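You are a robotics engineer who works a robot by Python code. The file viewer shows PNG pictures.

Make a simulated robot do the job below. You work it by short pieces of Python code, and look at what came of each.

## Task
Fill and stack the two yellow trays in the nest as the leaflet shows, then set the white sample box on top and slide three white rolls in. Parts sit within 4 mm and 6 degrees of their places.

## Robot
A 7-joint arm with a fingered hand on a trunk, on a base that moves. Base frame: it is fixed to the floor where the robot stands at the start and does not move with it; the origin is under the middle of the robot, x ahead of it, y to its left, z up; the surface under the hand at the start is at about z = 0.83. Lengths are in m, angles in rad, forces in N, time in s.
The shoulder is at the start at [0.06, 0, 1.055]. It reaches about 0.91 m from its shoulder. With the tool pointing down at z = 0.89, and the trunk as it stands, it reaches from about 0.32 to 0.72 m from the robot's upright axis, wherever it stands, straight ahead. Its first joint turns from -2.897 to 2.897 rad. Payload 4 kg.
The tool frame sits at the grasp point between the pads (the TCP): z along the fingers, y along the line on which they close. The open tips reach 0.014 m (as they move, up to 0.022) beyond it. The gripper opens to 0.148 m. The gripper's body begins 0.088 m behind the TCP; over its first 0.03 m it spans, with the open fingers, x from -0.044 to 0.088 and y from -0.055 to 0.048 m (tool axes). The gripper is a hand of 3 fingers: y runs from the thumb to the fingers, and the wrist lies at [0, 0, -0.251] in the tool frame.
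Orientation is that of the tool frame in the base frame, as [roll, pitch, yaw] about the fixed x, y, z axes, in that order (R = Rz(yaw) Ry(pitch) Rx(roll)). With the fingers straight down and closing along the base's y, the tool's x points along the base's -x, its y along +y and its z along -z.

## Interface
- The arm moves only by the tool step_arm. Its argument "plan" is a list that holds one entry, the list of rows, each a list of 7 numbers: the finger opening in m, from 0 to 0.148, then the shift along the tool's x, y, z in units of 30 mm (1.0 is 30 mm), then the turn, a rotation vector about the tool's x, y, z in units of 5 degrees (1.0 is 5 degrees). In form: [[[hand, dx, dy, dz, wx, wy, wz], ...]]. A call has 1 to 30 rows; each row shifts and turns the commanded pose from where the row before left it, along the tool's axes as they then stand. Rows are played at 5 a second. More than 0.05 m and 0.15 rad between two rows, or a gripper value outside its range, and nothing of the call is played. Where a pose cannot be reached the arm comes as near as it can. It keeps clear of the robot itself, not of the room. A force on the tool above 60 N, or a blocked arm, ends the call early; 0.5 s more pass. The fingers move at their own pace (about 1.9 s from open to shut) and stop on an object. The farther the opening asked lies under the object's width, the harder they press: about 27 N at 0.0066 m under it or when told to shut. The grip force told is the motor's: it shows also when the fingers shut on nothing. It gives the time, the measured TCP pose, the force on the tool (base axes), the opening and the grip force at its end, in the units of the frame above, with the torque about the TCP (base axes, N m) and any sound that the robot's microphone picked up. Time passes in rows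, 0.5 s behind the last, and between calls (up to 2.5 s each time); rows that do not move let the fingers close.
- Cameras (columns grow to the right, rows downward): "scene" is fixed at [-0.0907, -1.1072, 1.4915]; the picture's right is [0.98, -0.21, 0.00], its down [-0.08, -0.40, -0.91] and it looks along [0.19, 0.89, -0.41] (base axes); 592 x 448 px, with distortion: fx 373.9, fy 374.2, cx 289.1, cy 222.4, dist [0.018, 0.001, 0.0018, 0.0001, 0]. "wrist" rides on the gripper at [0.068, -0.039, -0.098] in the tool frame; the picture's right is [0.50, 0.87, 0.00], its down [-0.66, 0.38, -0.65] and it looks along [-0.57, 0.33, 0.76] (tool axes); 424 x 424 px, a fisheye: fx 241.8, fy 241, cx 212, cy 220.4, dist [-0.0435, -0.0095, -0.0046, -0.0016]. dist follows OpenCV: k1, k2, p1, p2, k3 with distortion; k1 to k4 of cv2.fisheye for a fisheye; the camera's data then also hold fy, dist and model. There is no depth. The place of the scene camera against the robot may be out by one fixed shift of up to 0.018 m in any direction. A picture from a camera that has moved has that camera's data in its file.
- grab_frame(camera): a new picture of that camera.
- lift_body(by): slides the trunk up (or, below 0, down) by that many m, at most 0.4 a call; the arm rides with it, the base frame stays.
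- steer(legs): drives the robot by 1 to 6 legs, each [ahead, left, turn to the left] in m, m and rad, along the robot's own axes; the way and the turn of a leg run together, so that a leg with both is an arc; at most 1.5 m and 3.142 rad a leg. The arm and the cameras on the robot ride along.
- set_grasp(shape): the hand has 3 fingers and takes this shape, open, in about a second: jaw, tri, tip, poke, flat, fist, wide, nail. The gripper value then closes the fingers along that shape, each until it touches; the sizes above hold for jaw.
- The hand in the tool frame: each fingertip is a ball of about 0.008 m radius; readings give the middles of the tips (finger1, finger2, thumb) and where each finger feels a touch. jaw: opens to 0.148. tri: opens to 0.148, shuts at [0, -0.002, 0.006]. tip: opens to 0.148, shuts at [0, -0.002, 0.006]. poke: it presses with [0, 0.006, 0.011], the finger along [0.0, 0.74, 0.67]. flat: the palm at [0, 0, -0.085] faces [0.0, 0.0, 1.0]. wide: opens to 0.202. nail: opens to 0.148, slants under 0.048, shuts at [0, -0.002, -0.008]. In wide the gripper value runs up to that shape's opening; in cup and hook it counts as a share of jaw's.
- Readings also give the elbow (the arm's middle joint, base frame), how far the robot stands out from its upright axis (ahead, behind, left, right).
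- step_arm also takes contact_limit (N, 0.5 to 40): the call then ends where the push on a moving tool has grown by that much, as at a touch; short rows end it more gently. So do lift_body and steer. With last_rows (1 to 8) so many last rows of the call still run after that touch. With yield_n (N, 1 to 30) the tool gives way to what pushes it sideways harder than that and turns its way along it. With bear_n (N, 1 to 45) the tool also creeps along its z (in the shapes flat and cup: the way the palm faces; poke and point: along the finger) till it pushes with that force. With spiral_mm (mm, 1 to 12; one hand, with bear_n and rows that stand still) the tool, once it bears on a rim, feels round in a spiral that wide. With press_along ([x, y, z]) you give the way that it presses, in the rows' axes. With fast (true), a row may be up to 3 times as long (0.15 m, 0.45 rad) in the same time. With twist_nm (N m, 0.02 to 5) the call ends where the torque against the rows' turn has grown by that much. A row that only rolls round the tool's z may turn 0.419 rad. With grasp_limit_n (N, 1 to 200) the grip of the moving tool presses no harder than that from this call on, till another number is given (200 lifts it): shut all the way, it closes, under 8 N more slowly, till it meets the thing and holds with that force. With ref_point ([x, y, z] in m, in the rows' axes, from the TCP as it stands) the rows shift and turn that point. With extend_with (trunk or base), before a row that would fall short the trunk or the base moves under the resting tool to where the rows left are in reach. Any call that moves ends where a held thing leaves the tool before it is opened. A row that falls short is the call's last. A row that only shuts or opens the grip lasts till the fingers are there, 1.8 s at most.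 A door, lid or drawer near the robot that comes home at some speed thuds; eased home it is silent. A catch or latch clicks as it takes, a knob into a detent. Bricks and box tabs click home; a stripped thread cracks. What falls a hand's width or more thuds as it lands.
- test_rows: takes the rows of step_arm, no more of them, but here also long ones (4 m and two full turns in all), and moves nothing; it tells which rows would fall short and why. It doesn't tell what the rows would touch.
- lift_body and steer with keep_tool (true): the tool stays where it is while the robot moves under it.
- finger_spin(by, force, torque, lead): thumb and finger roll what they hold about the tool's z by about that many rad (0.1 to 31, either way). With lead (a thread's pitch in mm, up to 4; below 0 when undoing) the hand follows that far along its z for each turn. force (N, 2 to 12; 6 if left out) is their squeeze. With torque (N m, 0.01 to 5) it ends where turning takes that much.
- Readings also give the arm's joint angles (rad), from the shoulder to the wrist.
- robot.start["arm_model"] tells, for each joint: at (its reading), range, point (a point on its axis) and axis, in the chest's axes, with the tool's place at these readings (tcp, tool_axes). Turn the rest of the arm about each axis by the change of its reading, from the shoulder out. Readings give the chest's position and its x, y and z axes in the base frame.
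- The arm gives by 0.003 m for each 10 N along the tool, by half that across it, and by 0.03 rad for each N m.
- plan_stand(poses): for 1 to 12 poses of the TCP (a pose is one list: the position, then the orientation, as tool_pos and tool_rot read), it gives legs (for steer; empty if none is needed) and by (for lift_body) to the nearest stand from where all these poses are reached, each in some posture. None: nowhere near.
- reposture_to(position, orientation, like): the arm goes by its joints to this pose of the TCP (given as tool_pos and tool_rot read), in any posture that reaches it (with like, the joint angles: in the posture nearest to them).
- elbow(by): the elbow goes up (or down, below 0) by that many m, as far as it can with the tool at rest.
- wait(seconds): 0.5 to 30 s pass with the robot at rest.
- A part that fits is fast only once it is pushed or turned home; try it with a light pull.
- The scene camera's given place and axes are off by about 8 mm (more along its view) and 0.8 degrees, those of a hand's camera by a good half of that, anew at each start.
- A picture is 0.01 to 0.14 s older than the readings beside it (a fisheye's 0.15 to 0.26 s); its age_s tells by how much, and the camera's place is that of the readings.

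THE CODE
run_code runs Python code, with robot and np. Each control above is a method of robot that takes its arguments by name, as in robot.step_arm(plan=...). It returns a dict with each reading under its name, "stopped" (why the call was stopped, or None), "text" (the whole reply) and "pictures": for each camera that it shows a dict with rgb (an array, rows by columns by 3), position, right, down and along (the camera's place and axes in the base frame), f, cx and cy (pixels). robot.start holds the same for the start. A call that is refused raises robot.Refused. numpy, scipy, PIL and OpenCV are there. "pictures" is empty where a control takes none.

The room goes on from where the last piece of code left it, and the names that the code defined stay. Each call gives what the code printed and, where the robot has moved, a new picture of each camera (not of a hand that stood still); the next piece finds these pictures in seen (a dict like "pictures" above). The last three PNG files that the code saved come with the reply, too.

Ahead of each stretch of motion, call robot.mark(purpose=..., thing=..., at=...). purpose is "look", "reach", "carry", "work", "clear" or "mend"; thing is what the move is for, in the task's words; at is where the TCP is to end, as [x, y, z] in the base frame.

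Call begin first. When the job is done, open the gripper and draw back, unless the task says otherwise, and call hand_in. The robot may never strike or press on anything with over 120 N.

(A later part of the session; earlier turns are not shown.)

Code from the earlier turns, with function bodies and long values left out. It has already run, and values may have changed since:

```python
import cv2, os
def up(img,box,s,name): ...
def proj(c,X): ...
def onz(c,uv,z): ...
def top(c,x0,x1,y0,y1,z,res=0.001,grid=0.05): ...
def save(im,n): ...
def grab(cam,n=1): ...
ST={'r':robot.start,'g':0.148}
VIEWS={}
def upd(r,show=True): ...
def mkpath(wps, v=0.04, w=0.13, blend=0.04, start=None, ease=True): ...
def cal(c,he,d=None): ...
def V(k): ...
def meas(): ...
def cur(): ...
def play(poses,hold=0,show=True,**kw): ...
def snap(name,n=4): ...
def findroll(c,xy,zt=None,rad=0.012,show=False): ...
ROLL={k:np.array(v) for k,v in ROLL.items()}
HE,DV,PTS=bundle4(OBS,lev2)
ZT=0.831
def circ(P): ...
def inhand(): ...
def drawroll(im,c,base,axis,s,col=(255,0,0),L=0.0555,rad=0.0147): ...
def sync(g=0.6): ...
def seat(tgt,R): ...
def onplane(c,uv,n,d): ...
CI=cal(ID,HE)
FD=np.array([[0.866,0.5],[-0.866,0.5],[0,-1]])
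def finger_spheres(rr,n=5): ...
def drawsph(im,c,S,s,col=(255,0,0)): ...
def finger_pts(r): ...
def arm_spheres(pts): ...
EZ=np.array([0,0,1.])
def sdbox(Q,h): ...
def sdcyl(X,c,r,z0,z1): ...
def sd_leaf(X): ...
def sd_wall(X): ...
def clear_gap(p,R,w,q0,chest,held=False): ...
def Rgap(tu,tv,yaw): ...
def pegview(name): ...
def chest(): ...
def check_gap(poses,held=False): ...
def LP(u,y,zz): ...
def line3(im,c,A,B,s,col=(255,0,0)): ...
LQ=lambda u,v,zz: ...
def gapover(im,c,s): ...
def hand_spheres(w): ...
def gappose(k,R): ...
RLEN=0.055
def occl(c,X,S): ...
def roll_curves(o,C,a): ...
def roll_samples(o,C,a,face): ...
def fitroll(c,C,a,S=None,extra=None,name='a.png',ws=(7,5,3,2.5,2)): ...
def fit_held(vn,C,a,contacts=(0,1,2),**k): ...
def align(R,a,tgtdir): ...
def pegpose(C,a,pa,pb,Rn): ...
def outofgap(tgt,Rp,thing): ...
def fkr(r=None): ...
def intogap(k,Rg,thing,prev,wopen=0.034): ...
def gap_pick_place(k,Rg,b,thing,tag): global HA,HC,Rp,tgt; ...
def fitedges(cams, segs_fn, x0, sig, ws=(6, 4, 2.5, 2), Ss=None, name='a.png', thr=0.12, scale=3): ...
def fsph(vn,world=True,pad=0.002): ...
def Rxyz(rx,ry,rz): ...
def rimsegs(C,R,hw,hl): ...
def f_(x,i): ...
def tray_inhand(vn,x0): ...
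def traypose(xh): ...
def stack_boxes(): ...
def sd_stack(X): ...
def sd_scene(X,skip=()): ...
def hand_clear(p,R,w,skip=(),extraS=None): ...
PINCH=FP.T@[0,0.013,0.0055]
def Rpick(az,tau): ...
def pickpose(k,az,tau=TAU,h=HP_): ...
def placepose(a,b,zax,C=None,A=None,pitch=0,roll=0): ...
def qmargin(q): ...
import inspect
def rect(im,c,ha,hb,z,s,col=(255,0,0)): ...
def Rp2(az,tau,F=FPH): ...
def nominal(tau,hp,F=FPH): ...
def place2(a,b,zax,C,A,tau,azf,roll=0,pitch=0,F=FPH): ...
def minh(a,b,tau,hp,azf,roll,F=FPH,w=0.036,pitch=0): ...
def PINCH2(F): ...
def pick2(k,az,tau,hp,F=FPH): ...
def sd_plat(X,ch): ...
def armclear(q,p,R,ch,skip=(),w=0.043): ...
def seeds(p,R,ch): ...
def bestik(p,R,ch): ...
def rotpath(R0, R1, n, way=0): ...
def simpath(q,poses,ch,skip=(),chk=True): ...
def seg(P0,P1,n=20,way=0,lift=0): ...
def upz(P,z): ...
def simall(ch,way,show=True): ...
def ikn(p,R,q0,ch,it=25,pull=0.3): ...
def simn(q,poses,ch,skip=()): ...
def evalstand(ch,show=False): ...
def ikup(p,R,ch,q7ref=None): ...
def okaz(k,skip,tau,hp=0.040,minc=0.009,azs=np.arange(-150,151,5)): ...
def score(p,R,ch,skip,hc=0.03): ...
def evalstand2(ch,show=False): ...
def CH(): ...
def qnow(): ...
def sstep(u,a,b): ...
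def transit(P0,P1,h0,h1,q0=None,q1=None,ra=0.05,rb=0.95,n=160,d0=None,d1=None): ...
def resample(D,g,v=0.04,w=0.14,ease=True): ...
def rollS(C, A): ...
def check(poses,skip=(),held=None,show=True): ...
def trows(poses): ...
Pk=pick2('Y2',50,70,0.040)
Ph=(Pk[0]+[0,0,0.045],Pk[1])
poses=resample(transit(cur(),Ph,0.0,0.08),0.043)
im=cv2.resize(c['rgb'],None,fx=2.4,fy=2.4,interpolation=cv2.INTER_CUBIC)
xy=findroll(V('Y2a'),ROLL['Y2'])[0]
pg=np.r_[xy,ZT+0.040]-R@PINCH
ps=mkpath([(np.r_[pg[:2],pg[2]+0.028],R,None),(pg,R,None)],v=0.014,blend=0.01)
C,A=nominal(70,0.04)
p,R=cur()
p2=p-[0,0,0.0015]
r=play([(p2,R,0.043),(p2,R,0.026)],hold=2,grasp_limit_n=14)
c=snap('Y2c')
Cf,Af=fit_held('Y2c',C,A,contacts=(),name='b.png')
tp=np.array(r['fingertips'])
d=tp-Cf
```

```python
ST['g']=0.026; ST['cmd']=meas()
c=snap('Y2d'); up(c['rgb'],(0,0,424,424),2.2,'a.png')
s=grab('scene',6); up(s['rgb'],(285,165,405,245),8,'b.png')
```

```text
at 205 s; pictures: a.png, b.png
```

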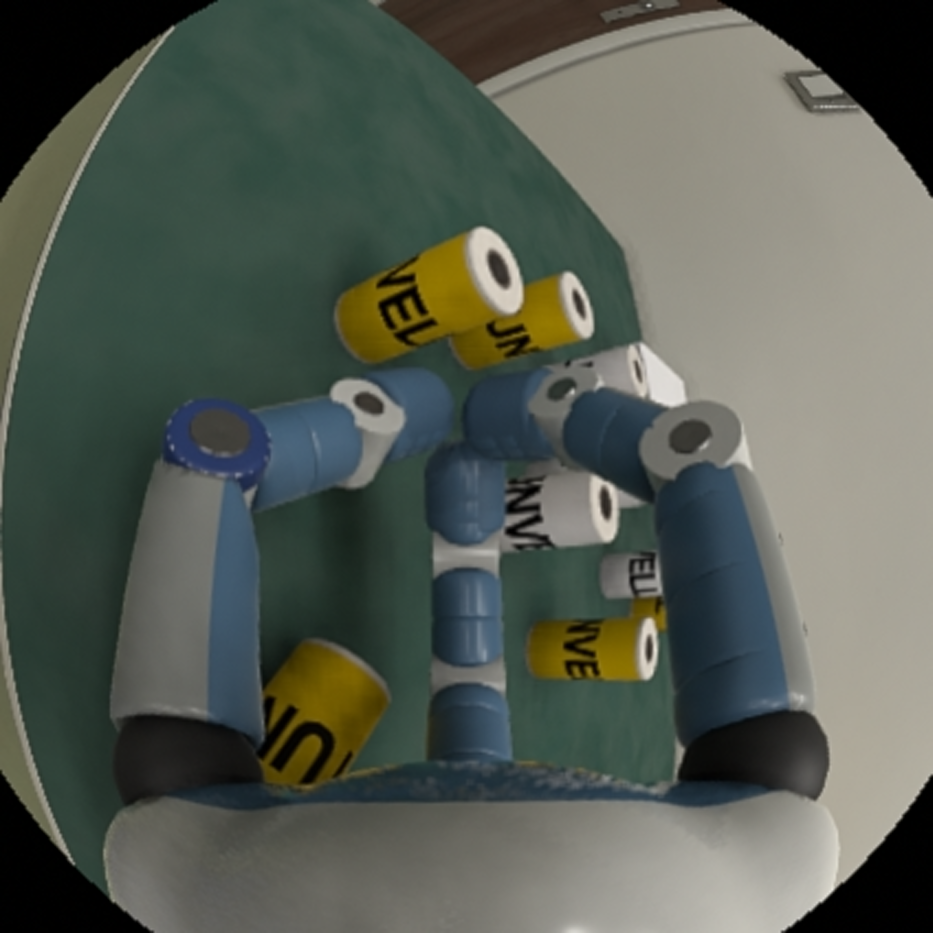

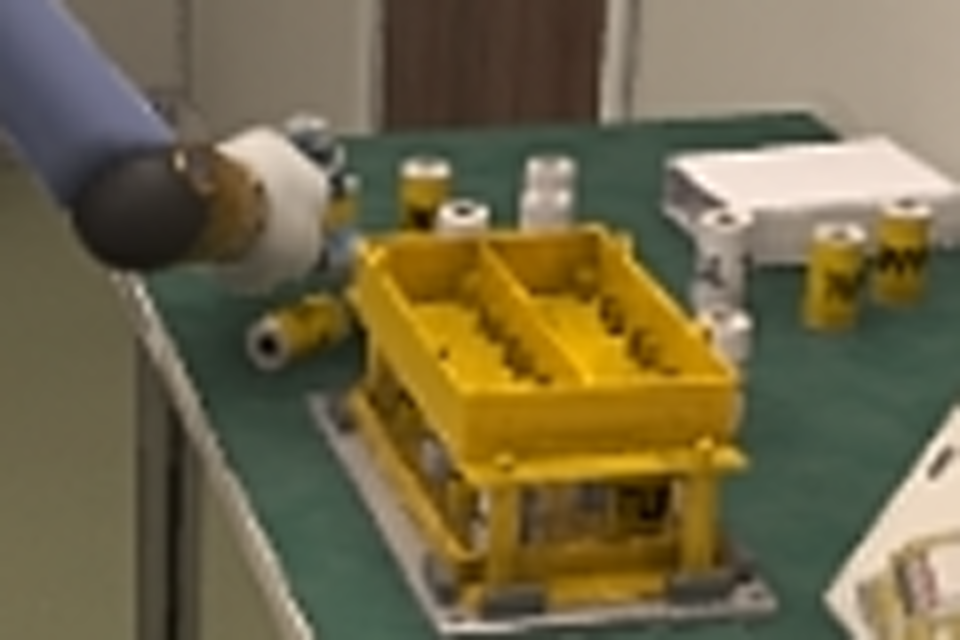

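```python
c=V('Y2d'); t=top(c,0.28,0.50,0.34,0.56,ZT+0.0147,res=0.00025,grid=0.02); save(t,'a.png')
for k,v in VIEWS.items():
    if 'tips' in v:
        tp=v['tips']; print(k,np.round(tp*1000,1).tolist(),'r',np.round(np.hypot(*tp[:,:2].T)*1000,1),'lat',np.round([1000*(d[0]*t_[1]-d[1]*t_[0]) for d,t_ in zip(FD,tp)],1))
cs=cal(VIEWS['S0'],HE); print(onz(cs,(285+268/8,165+345/8),ZT+0.0147))
```

```text
L1 [[70.9, 40.9, 6.2], [-70.6, 40.5, 5.8], [-0.5, -82.0, 6.1]] r [81.9 81.4 82. ] lat [-0.   0.2 -0.5]
L2 [[70.9, 40.9, 6.2], [-70.6, 40.5, 5.8], [-0.5, -82.0, 6.1]] r [81.9 81.4 82. ] lat [-0.   0.2 -0.5]
T1 [[15.3, 8.5, 3.4], [-14.3, 8.4, 3.6], [0.0, -22.1, 3.8]] r [17.5 16.6 22.1] lat [-0.3 -0.1  0. ]
T1b [[22.2, 12.4, 5.3], [-22.1, 13.0, 6.2], [0.5, -25.2, 5.6]] r [25.4 25.6 25.2] lat [-0.4 -0.2  0.5]
T2 [[19.2, 12.0, 6.0], [-19.5, 11.5, 6.1], [0.2, -22.3, 5.8]] r [22.6 22.6 22.3] lat [ 0.8 -0.2  0.2]
T3 [[19.2, 12.0, 6.0], [-19.5, 11.5, 6.1], [0.2, -22.3, 5.8]] r [22.6 22.6 22.3] lat [ 0.8 -0.2  0.2]
T4 [[19.2, 12.0, 6.0], [-19.5, 11.5, 6.1], [0.2, -22.3, 5.8]] r [22.6 22.6 22.3] lat [ 0.8 -0.2  0.2]
T5 [[5.1, 4.5, 4.6], [-5.3, 5.6, 4.7], [-0.2, -6.9, 6.5]] r [6.8 7.7 6.9] lat [ 1.3 -2.2 -0.2]
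N1 [[4.6, 4.5, 4.7], [-5.0, 3.4, 4.5], [-0.2, -6.9, 6.5]] r [6.4 6.  6.9] lat [ 1.6 -0.4 -0.2]
N2 [[4.6, 4.5, 4.7], [-5.0, 3.4, 4.5], [-0.2, -6.9, 6.5]] r [6.4 6.  6.9] lat [ 1.6 -0.4 -0.2]
N3 [[4.6, 4.5, 4.7], [-5.0, 3.4, 4.5], [-0.4, -8.5, 6.2]] r [6.4 6.  8.5] lat [ 1.6 -0.4 -0.4]
N4 [[24.9, 13.1, 5.3], [-25.2, 14.1, 5.0], [-0.8, -29.5, 5.9]] r [28.1 28.9 29.5] lat [-1.1  0.4 -0.8]
Y1h [[24.9, 13.1, 5.3], [-25.2, 14.1, 5.0], [-0.8, -29.5, 5.9]] r [28.1 28.9 29.5] lat [-1.1  0.4 -0.8]
Y1g [[18.1, 10.1, 5.1], [-17.4, 10.2, 4.6], [0.4, -16.7, 5.8]] r [20.7 20.2 16.7] lat [-0.3 -0.1  0.4]
P1 [[18.1, 10.7, 4.9], [-17.4, 10.2, 4.6], [-0.1, -17.0, 4.6]] r [21.  20.2 17. ] lat [ 0.2 -0.1 -0.1]
Y4h [[24.7, 15.5, 5.8], [-24.3, 13.4, 5.8], [-0.1, -28.7, 4.3]] r [29.2 27.7 28.7] lat [ 1.1  0.5 -0.1]
P2 [[18.4, 10.0, 4.7], [-16.3, 9.8, 5.9], [0.2, -19.1, 5.2]] r [20.9 19.  19.1] lat [-0.5 -0.3  0.2]
U1 [[23.7, 13.3, 5.7], [-22.1, 12.6, 6.1], [-0.1, -26.1, 5.5]] r [27.2 25.4 26.1] lat [-0.3  0.1 -0.1]
Wr2h [[25.0, 14.9, 6.2], [-25.1, 14.8, 6.9], [-0.4, -29.4, 5.3]] r [29.1 29.1 29.4] lat [ 0.4 -0.3 -0.4]
P3 [[17.2, 10.7, 4.5], [-15.4, 9.8, 6.0], [-0.4, -18.3, 5.0]] r [20.3 18.3 18.3] lat [ 0.7 -0.8 -0.4]
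Wr1h [[25.2, 14.2, 5.7], [-24.6, 13.7, 5.5], [-0.1, -29.2, 4.1]] r [28.9 28.2 29.2] lat [-0.3  0.4 -0.1]
G1 [[22.2, 13.3, 6.0], [-22.8, 14.2, 6.4], [1.3, -27.9, 6.7]] r [25.9 26.9 27.9] lat [ 0.4 -0.9  1.3]
G2 [[22.2, 13.3, 6.0], [-22.8, 14.2, 6.4], [1.3, -27.9, 6.7]] r [25.9 26.9 27.9] lat [ 0.4 -0.9  1.3]
G3 [[17.2, 9.9, 4.7], [-18.9, 10.1, 5.0], [-0.2, -17.9, 5.2]] r [19.8 21.4 17.9] lat [-0.   0.7 -0.2]
P5 [[17.2, 9.9, 4.7], [-19.1, 11.2, 5.2], [-0.2, -17.9, 5.2]] r [19.8 22.1 17.9] lat [-0.  -0.1 -0.2]
Yr3h [[24.4, 13.8, 5.9], [-25.2, 13.9, 5.3], [-0.5, -28.9, 6.0]] r [28.  28.8 28.9] lat [-0.2  0.6 -0.5]
P6 [[17.3, 10.0, 5.7], [-17.7, 10.2, 6.2], [-0.1, -19.0, 5.9]] r [20.  20.4 19. ] lat [ 0.   0.  -0.1]
G4 [[22.9, 13.2, 5.5], [-23.6, 12.7, 6.2], [0.0, -27.8, 6.1]] r [26.4 26.8 27.8] lat [-0.   0.8  0. ]
Wh2g [[18.4, 8.4, 5.5], [-16.2, 9.0, 6.9], [-0.3, -20.5, 4.9]] r [20.2 18.5 20.5] lat [-1.9  0.3 -0.3]
Wh2p [[16.7, 10.2, 4.4], [-17.2, 10.4, 6.3], [0.5, -19.2, 5.0]] r [19.6 20.1 19.2] lat [ 0.5 -0.4  0.5]
G5 [[23.1, 12.6, 5.7], [-23.1, 14.3, 6.1], [-0.5, -26.1, 6.1]] r [26.3 27.2 26.1] lat [-0.6 -0.8 -0.5]
Yh3g [[17.3, 10.6, 4.4], [-17.0, 10.5, 6.2], [0.2, -19.7, 5.7]] r [20.3 20.  19.7] lat [ 0.5 -0.6  0.2]
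Yh3p [[16.7, 8.6, 5.4], [-18.0, 9.0, 6.1], [0.2, -19.7, 5.7]] r [18.8 20.1 19.7] lat [-0.9  1.2  0.2]
U2 [[18.0, 10.9, 6.6], [-18.3, 11.6, 6.4], [0.3, -21.8, 5.9]] r [21.  21.7 21.8] lat [ 0.4 -0.9  0.3]
U3 [[88.8, 50.6, -6.9], [-88.8, 50.7, -7.1], [0.4, -101.3, -8.3]] r [102.2 102.3 101.3] lat [-0.6  0.5  0.4]
U4 [[71.4, 47.6, 2.2], [-69.6, 46.2, 2.9], [-0.4, -97.8, -3.7]] r [85.8 83.5 97.8] lat [ 5.5 -5.2 -0.4]
U5 [[71.0, 44.5, 2.0], [-71.4, 43.2, 2.8], [-0.5, -100.7, -5.1]] r [ 83.8  83.5 100.7] lat [ 3.  -1.7 -0.5]
U6 [[71.0, 44.5, 2.0], [-71.4, 44.0, 3.2], [-0.5, -100.7, -5.1]] r [ 83.8  83.9 100.7] lat [ 3.  -2.4 -0.5]
U7 [[71.9, 45.4, 1.9], [-71.4, 44.0, 3.2], [-0.2, -98.7, -5.0]] r [85.  83.9 98.7] lat [ 3.4 -2.4 -0.2]
U8 [[71.9, 45.4, 1.9], [-71.1, 44.9, 3.4], [-0.1, -98.7, -3.7]] r [85.  84.1 98.7] lat [ 3.4 -3.3 -0.1]
U9 [[91.0, 53.2, -8.9], [-91.6, 53.0, -8.8], [-0.1, -105.2, -11.6]] r [105.4 105.8 105.2] lat [ 0.6 -0.1 -0.1]
R0 [[70.6, 40.9, 6.2], [-70.7, 41.3, 5.7], [0.2, -81.7, 6.1]] r [81.6 81.9 81.7] lat [ 0.1 -0.4  0.2]
Y2a [[25.7, 13.6, 5.7], [-25.8, 13.6, 5.9], [0.2, -29.9, 5.9]] r [29.1 29.2 29.9] lat [-1.1  1.1  0.2]
Y2b [[25.7, 13.6, 5.7], [-25.8, 13.6, 5.9], [0.2, -29.9, 5.9]] r [29.1 29.2 29.9] lat [-1.1  1.1  0.2]
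Y2c [[17.6, 10.0, 4.8], [-17.0, 8.7, 4.6], [-0.4, -19.9, 6.3]] r [20.2 19.1 19.9] lat [-0.1  1.  -0.4]
Y2d [[17.6, 10.0, 4.8], [-17.0, 8.7, 4.6], [-0.4, -19.9, 6.3]] r [20.2 19.1 19.9] lat [-0.1  1.  -0.4]
[[0.3455 0.389  0.8457]]
at 205 s; pictures: a.png
```

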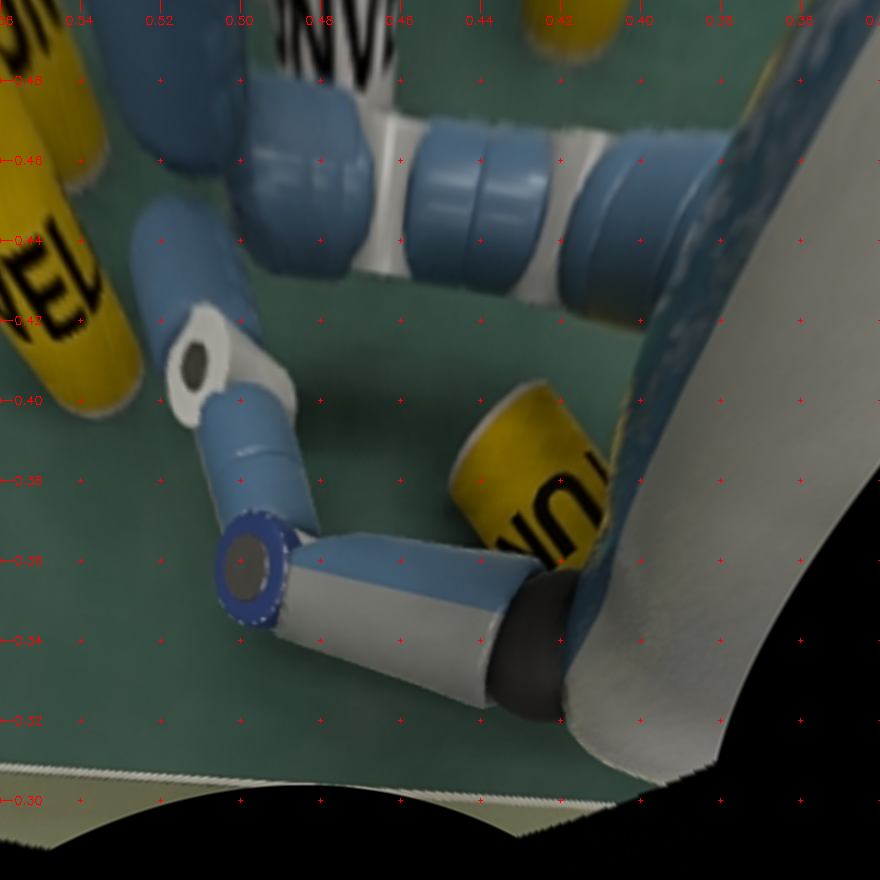

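```python
def drawball(im,c,P,r,s,col):
    d=P-c['position']; D=np.linalg.norm(d); d=d/D; b1=np.cross(d,[0.3,0.5,0.81]);b1/=np.linalg.norm(b1);b2=np.cross(d,b1); t=np.linspace(0,6.3,50)[:,None]
    uv=proj(c,P-d*r*r/D+r*np.sqrt(1-(r/D)**2)*(np.cos(t)*b1+np.sin(t)*b2)); cv2.polylines(im,[np.int32((uv+.5)*s)],True,col,1)
ims=[]
for vn,w in(('Y2b',0.043),('Y2d',0.0248),('R0',0.148),('Yh3g',None)):
    v=VIEWS[vn]; s=5; im=cv2.resize(np.clip(v['rgb']*1.5,0,255).astype(np.uint8),None,fx=s,fy=s,interpolation=cv2.INTER_CUBIC)
    tips=v['tips'] if w is None else np.c_[FD*(w/2+0.008),np.full(3,0.006)]
    for tp in tips: drawball(im,CI,tp,0.008,s,(255,0,0))
    ims.append(im)
save(ims[0][130*5:300*5,100*5:320*5],'a.png'); save(ims[1][130*5:300*5,100*5:320*5],'b.png'); save(cv2.resize(ims[2][90*5:360*5,20*5:410*5],None,fx=0.6,fy=0.6,interpolation=cv2.INTER_AREA),'c.png')
print({k:np.round(v,4) for k,v in CI.items() if k in('position','along','right','down','f','cx','cy')}, RLEN)
```

```text
{'position': array([ 0.0654, -0.0381, -0.1   ]), 'right': array([ 0.4979,  0.8672, -0.0013]), 'down': array([-0.6528,  0.3738, -0.6589]), 'along': array([-0.5709,  0.3289,  0.7523]), 'f': np.float64(241.8), 'cx': np.float64(212.0), 'cy': np.float64(220.4)} 0.055
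at 205 s; pictures: a.png, b.png, c.png
```

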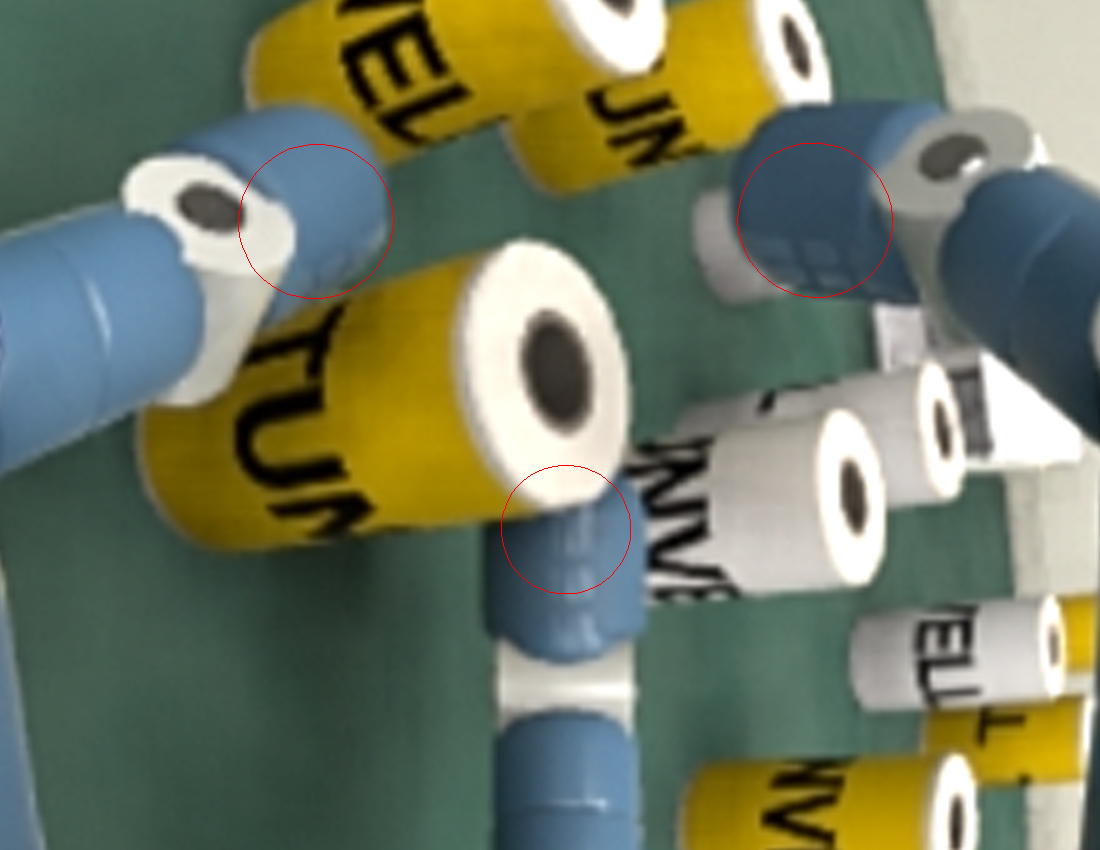

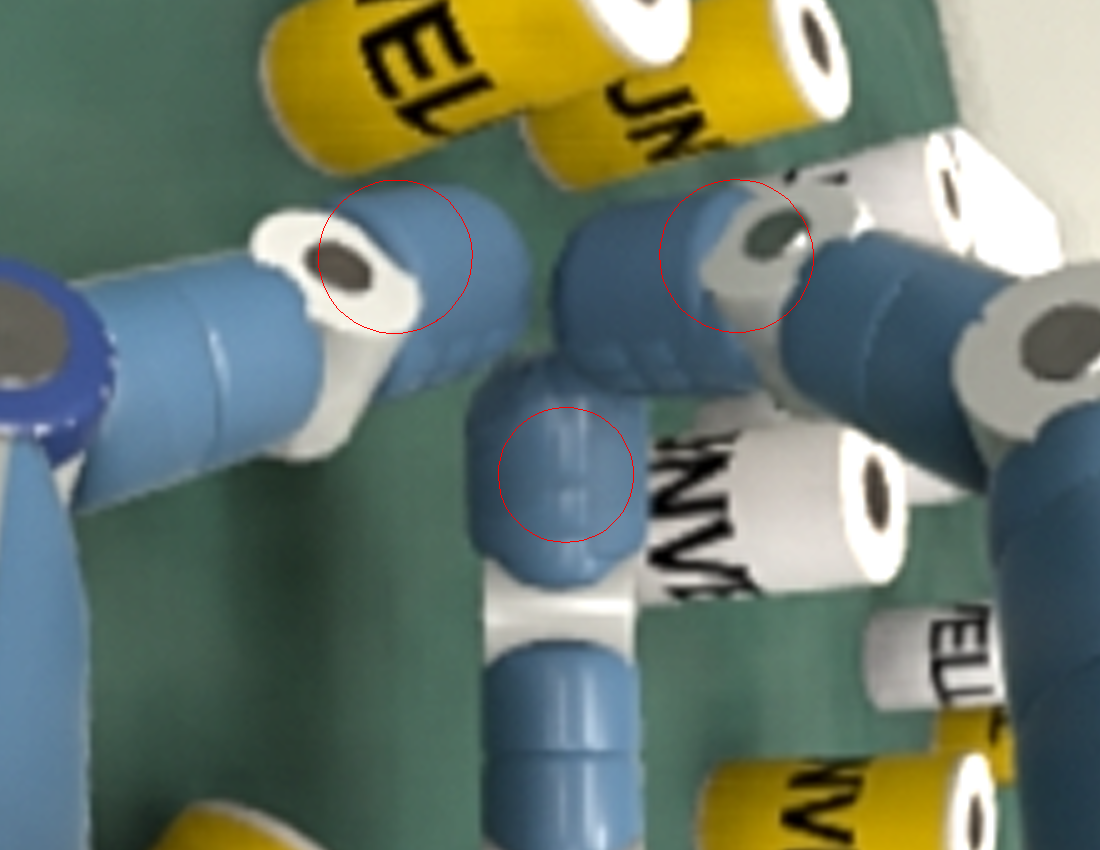

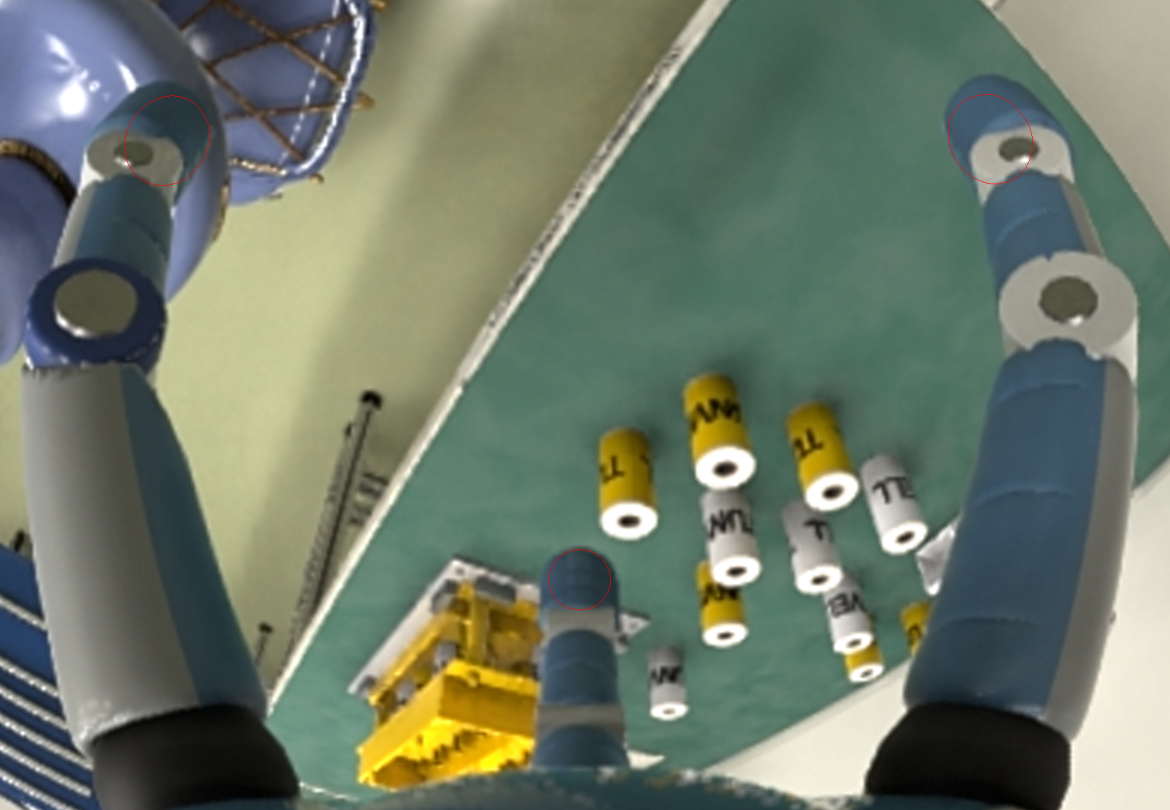

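```python
r=upd(robot.wait(seconds=0.5)); print(r['fingertips']); c=snap('Y2e'); up(c['rgb'],(0,0,424,424),2,'a.png')
```

```text
t 205.4 pos [0.4023, 0.4908, 0.8835] rot [2.196, -0.951, 1.909] F [0.6, 0.7, 0.1] w 0.026 gf 0.0 stop None
   | mean force: [0.17, 0.16, 0.29]
[[0.0184, 0.0099, 0.0059], [-0.0179, 0.0094, 0.0058], [0.0002, -0.0214, 0.006]]
at 205 s; pictures: scene, wrist, a.png
```

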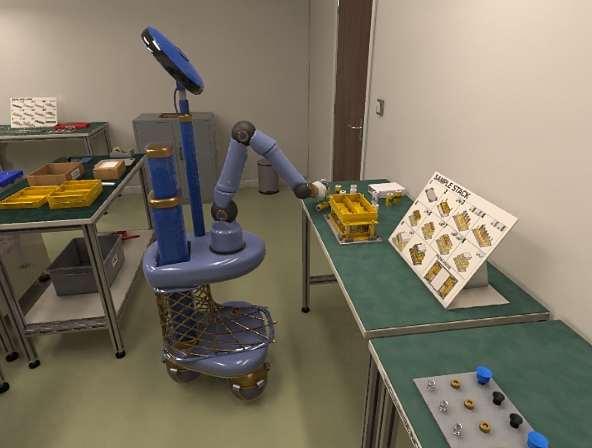

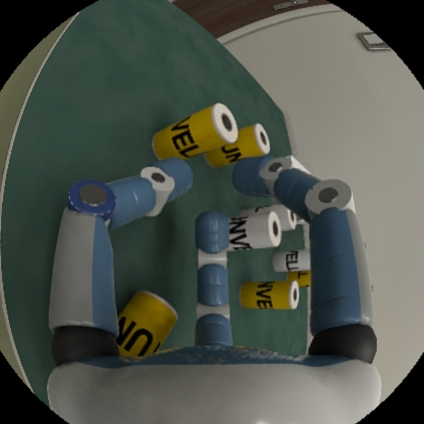

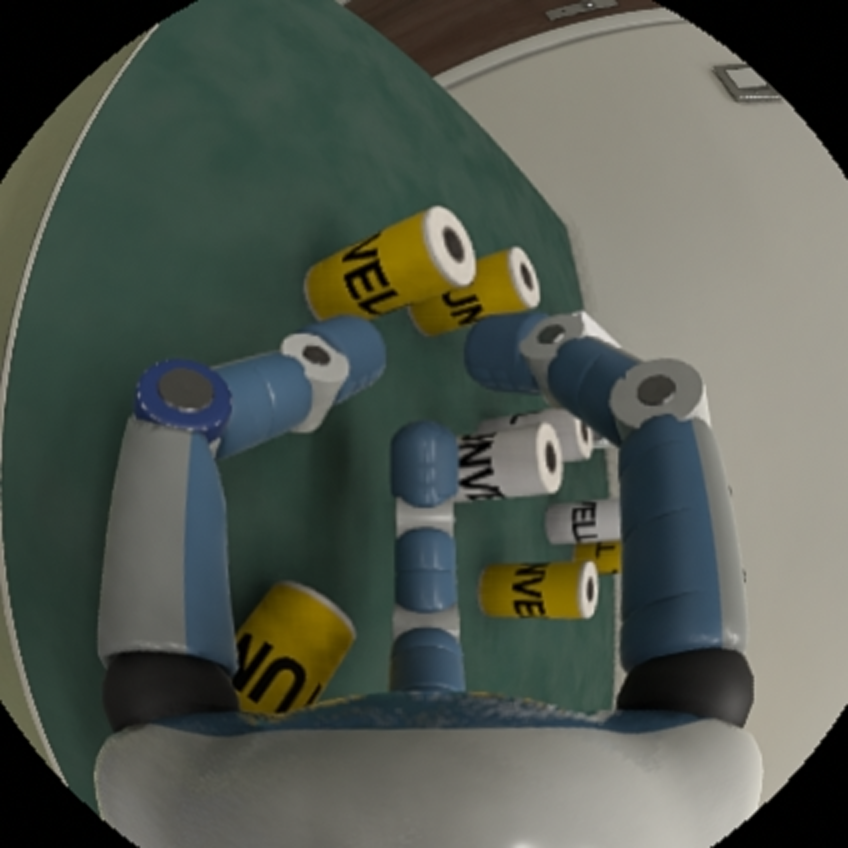

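```python
c=V('Y2e'); a0=np.array([np.cos(np.radians(40)),np.sin(np.radians(40)),0])
t=top(c,0.28,0.50,0.34,0.56,ZT+0.0147,res=0.00025,grid=0.02); save(t,'a.png')
Y2C=np.array([0.367,0.421,ZT+0.01465]); Y2A=a0
ROLL0=dict(ROLL); ROLL.pop('Y2')
def Rvert(az):  # tool straight down, finger1 toward azimuth az
    return Rp2(az,0)
def picklie(C,A,off):
    az=np.degrees(np.arctan2(A[1],A[0])); R=Rvert(az); return C+A*off-R@PINCH,R
Pk=picklie(Y2C,-Y2A,0.0115); Ph=(Pk[0]+[0,0,0.055],Pk[1]); print(Pk[0],ikup(*Ph,CH()).round(2))
poses=resample(transit(cur(),Ph,0.12,0.06,q0=qnow(),ra=0.12),0.046); check(poses); trows(poses)
```

```text
[0.3482 0.4053 0.8511] [-0.07  0.19  0.    1.64  0.    1.31 -2.73]
rows 25
 hand Y3:33 W5:41 W5:49 sta:54 sta:53 sta:53 sta:55 sta:57 sta:61 sta:62 sta:64 sta:61 sta:59 sta:57 sta:57 sta:57 sta:58 sta:59 sta:62 sta:64 sta:65 sta:64 sta:62 sta:61 sta:55
 arm 0.161 0.091 qmin [-0.07  0.11  0.    1.48  0.    0.99 -2.73] qmax [ 0.3   0.27  0.    2.27  1.7   1.52 -1.27] none 0
test: every row is in reach
fingertips at the last pose, as now bent (base frame): [[0.334, 0.391, 0.9], [0.346, 0.425, 0.9], [0.369, 0.398, 0.9]]
at 205 s; pictures: scene, wrist, a.png
```

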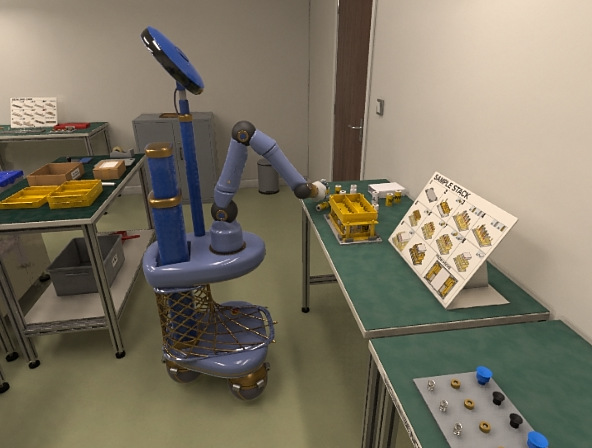

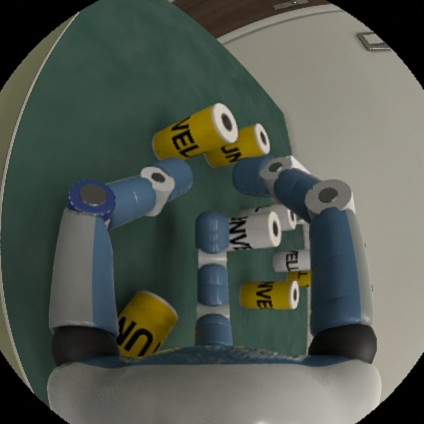

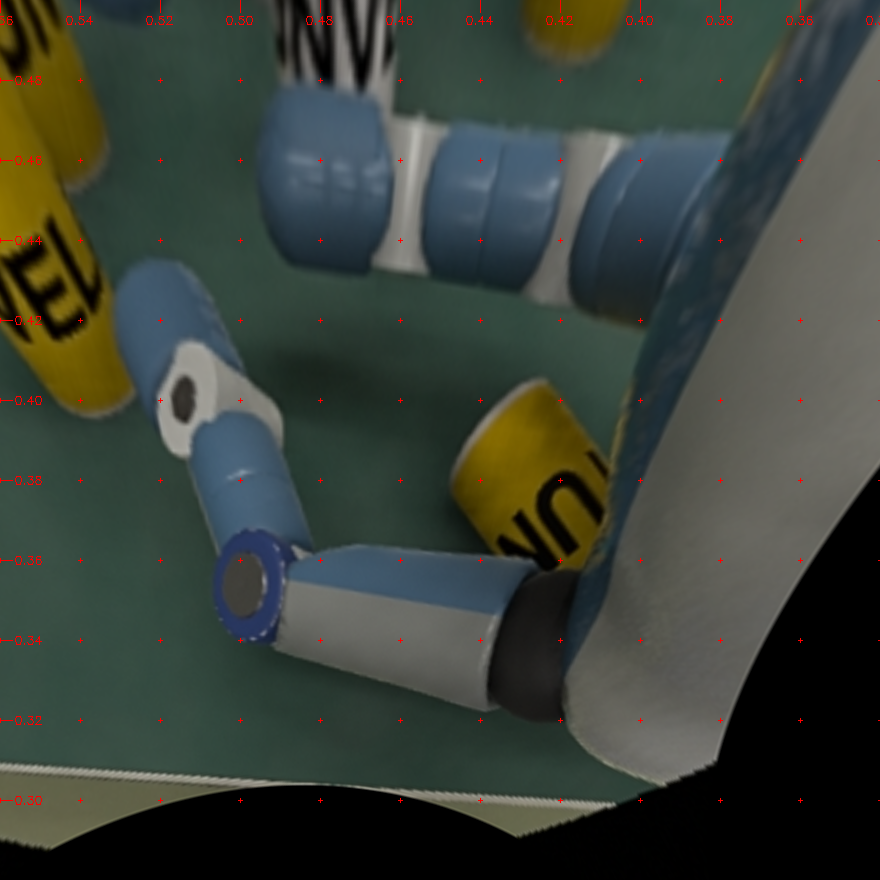

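```python
robot.mark(purpose='mend',thing='tipped yellow roll',at=[float(x) for x in Pk[0]])
r=play(poses,hold=3); c=snap('Y2f')
Cw,Aw=fitroll(c,Y2C,Y2A,fsph('Y2f'),lambda C,a:np.array([(C[2]-ZT-0.01465)/0.0007,a[2]/0.005]),name='a.png'); print(Cw,Aw,np.degrees(np.arctan2(Aw[1],Aw[0])))
```

```text
t 211.1 pos [0.3503, 0.4037, 0.9074] rot [-3.141, 0.003, -1.918] F [0.5, -0.4, -0.3] w 0.0465 gf 0.0 stop None
   | mean force: [0.05, 0.52, 0.34]
   | joints allow a turn about the tool's z of: [5.76, -0.349]
   err mm [ 2.1 -1.6  1.2] deg [ 0.15 -0.09  0.11]
fit n 78 inl 51 med 0.31
[0.3718 0.4177 0.8454] [0.8117 0.5841 0.0026] 35.737284457378124
at 211 s; pictures: scene, wrist, a.png
```

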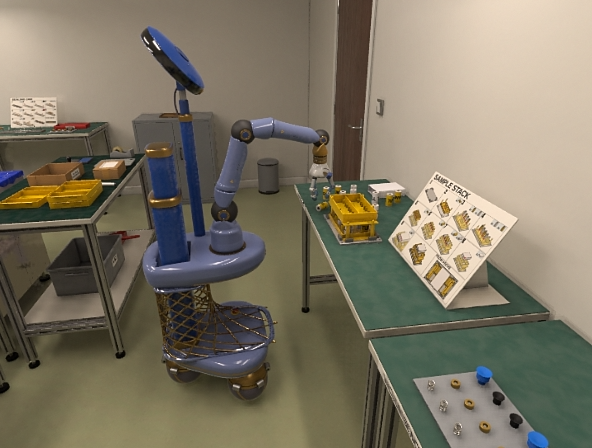

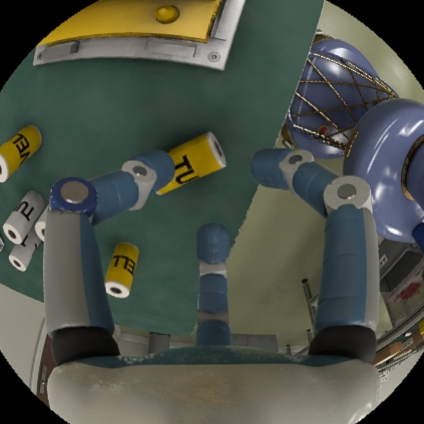

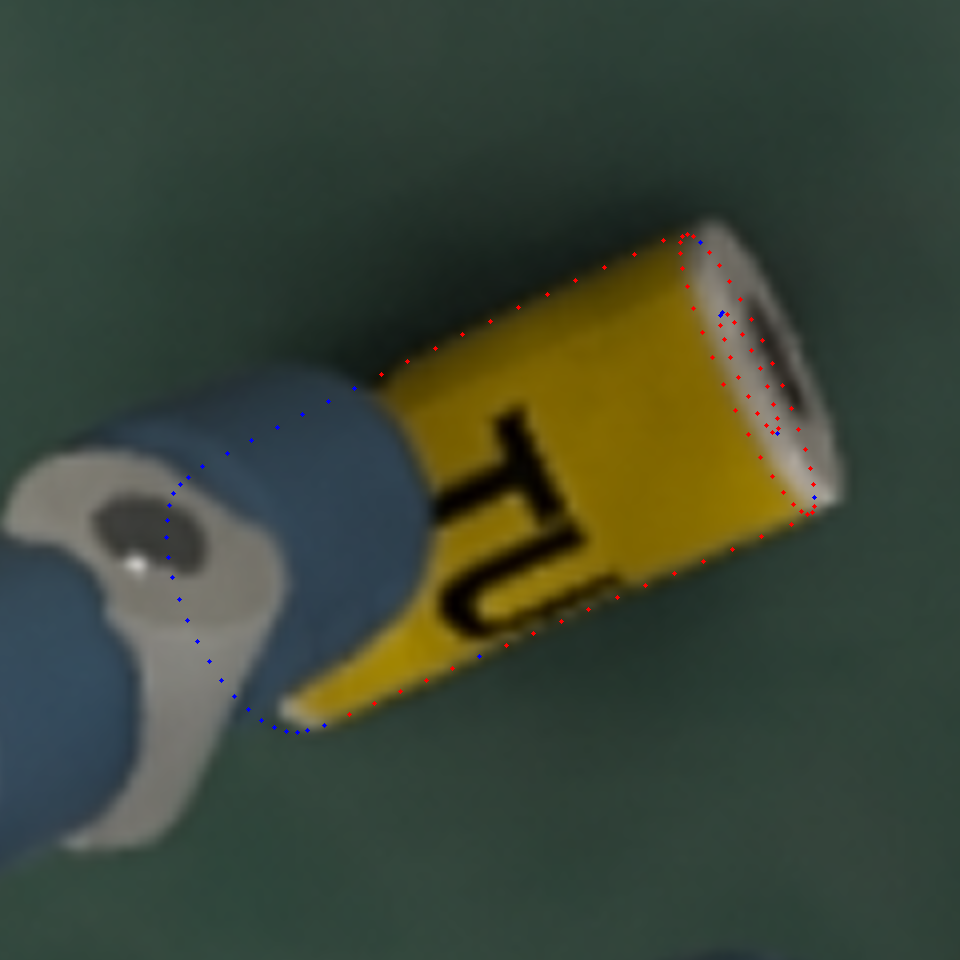

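```python
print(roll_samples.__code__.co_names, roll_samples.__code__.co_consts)
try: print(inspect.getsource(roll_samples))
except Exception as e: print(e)
for L in (0.055,0.056,0.057,0.058,0.059):
    RLEN=L
    Cf,Af=fit_held('Y2b',np.array([-0.0242,-0.0126,0.0095]),np.array([0.8218,0.4472,-0.353]),contacts=(),name='b%d.png'%(L*1000) if L==0.057 else None,ws=(5,4,3,2)); 
    v=VIEWS['Y2b']; Cw_=v['tp']+v['tR']@Cf
    print(L,np.round(Cf*1000,1),np.round(Af,3),'world',np.round(Cw_,4),'top',round(Cw_[2]+L/2,4),'bottom',round(Cw_[2]-L/2,4),np.round(v['tR']@Af,3))
RLEN=0.057
Cw,Aw=fitroll(V('Y2f'),Cw-Aw*0.002,Aw,fsph('Y2f'),lambda C,a:np.array([(C[2]-ZT-0.01465)/0.0007,a[2]/0.005]),name='a.png',ws=(3,2.5,2)); print(Cw,Aw,np.degrees(np.arctan2(Aw[1],Aw[0])))
```

```text
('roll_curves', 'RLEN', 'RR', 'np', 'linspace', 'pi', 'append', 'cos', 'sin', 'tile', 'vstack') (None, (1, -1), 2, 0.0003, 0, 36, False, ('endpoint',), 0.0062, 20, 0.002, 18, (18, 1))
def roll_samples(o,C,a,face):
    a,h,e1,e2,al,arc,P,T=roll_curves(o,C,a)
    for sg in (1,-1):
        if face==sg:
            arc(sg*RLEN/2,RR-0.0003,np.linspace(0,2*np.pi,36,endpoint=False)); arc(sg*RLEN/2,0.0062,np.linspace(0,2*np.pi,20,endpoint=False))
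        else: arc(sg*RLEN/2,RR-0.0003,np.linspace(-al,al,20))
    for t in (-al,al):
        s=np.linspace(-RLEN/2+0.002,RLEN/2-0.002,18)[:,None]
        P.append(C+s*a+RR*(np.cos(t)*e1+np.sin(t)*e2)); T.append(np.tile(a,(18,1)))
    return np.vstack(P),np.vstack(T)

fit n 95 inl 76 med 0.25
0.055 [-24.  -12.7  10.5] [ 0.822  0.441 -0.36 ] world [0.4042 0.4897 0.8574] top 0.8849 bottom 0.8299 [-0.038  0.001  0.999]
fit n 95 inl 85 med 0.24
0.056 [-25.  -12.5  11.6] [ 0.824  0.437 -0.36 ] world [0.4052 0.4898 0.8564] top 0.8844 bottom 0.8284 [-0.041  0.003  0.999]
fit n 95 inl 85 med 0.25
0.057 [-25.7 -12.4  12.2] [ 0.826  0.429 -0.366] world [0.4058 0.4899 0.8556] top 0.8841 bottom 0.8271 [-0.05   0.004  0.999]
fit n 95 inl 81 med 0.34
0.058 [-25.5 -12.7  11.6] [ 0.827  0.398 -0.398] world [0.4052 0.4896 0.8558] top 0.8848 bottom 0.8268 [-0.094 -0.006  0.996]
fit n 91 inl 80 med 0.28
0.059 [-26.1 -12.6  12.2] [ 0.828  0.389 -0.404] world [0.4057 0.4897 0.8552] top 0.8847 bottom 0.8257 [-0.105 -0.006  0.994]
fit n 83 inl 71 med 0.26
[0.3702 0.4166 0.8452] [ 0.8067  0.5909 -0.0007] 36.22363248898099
at 211 s; pictures: b57.png, a.png
```

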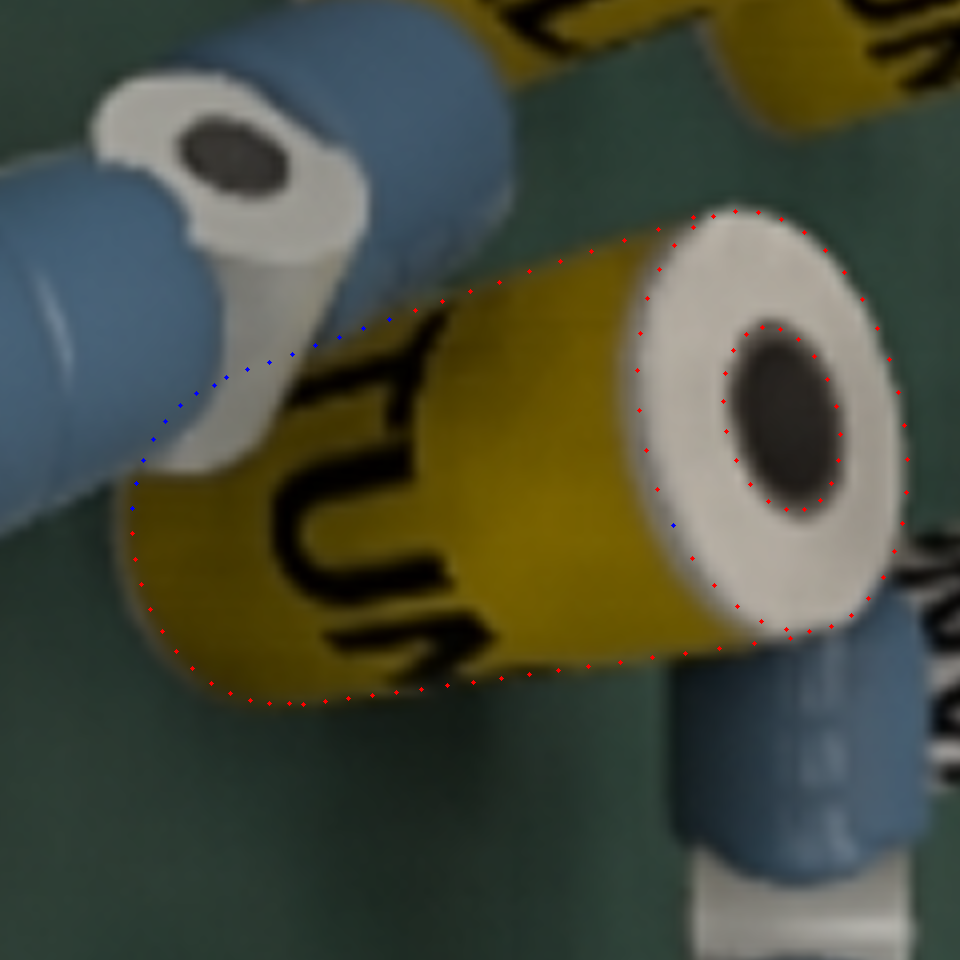

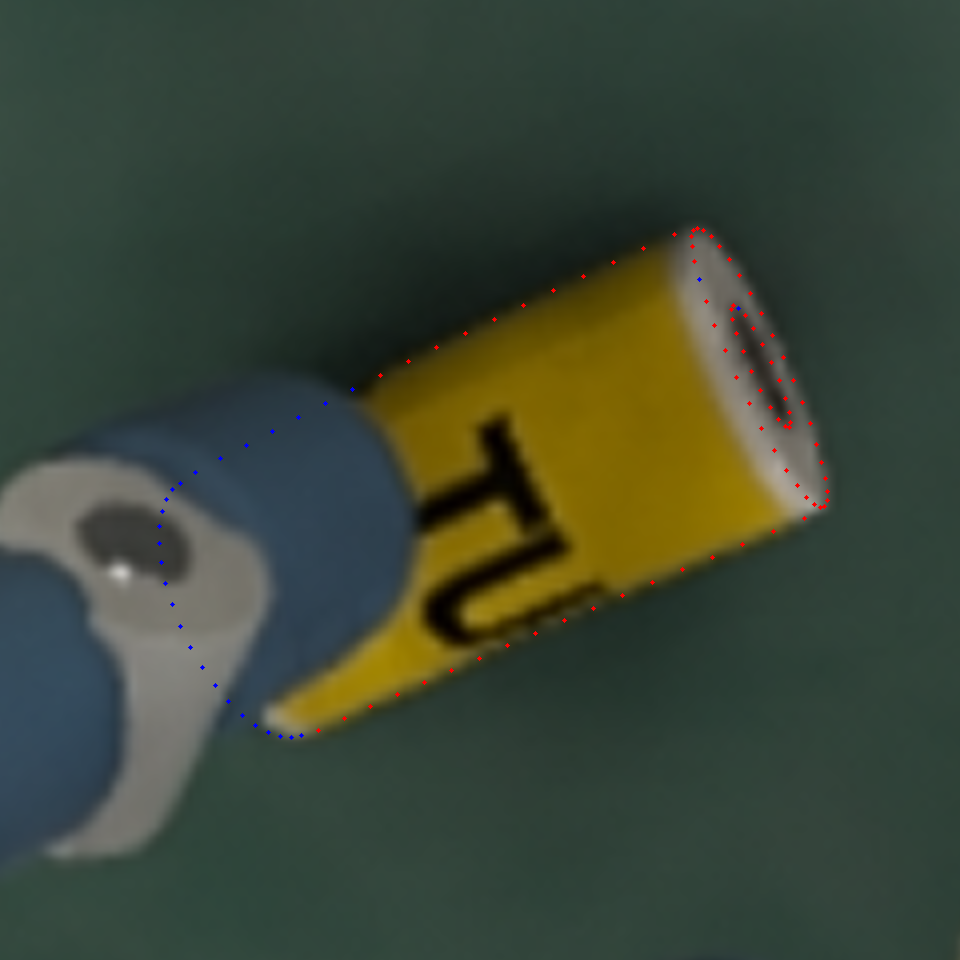

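```python
RLEN=0.0568
sync(0.8)
Pk=picklie(np.r_[Cw[:2],ZT+0.0146],-Aw,0.0115)
ps=mkpath([(Pk[0]+[0,0,0.030],Pk[1],None),(Pk[0],Pk[1],None)],v=0.015,blend=0.01)
r=play(ps,hold=1,contact_limit=4,grasp_limit_n=3)
c=snap('Y2g'); C0=Pk[1].T@(np.r_[Cw[:2],ZT+0.0146]-Pk[0]); A0=Pk[1].T@(-Aw)
Cf,Af=fit_held('Y2g',C0,A0,contacts=(),name='a.png'); print(C0*1000,A0,Cf*1000,Af)
```

```text
t 213.8 pos [0.3494, 0.4023, 0.851] rot [3.14, 0.003, -1.985] F [-0.5, 0.0, 0.3] w 0.0465 gf 0.2 stop None
   | joints allow a turn about the tool's z of: [5.76, -0.349]
   err mm [-1.   0.2 -0.1] deg [0.19 0.01 0.04]
fit n 94 inl 84 med 0.27
[-21.2167 -12.2499   5.5081] [ 0.866   0.5    -0.0007] [-20.5251 -13.0986   8.5049] [ 0.886   0.4562 -0.0825]
at 214 s; pictures: scene, wrist, a.png
```

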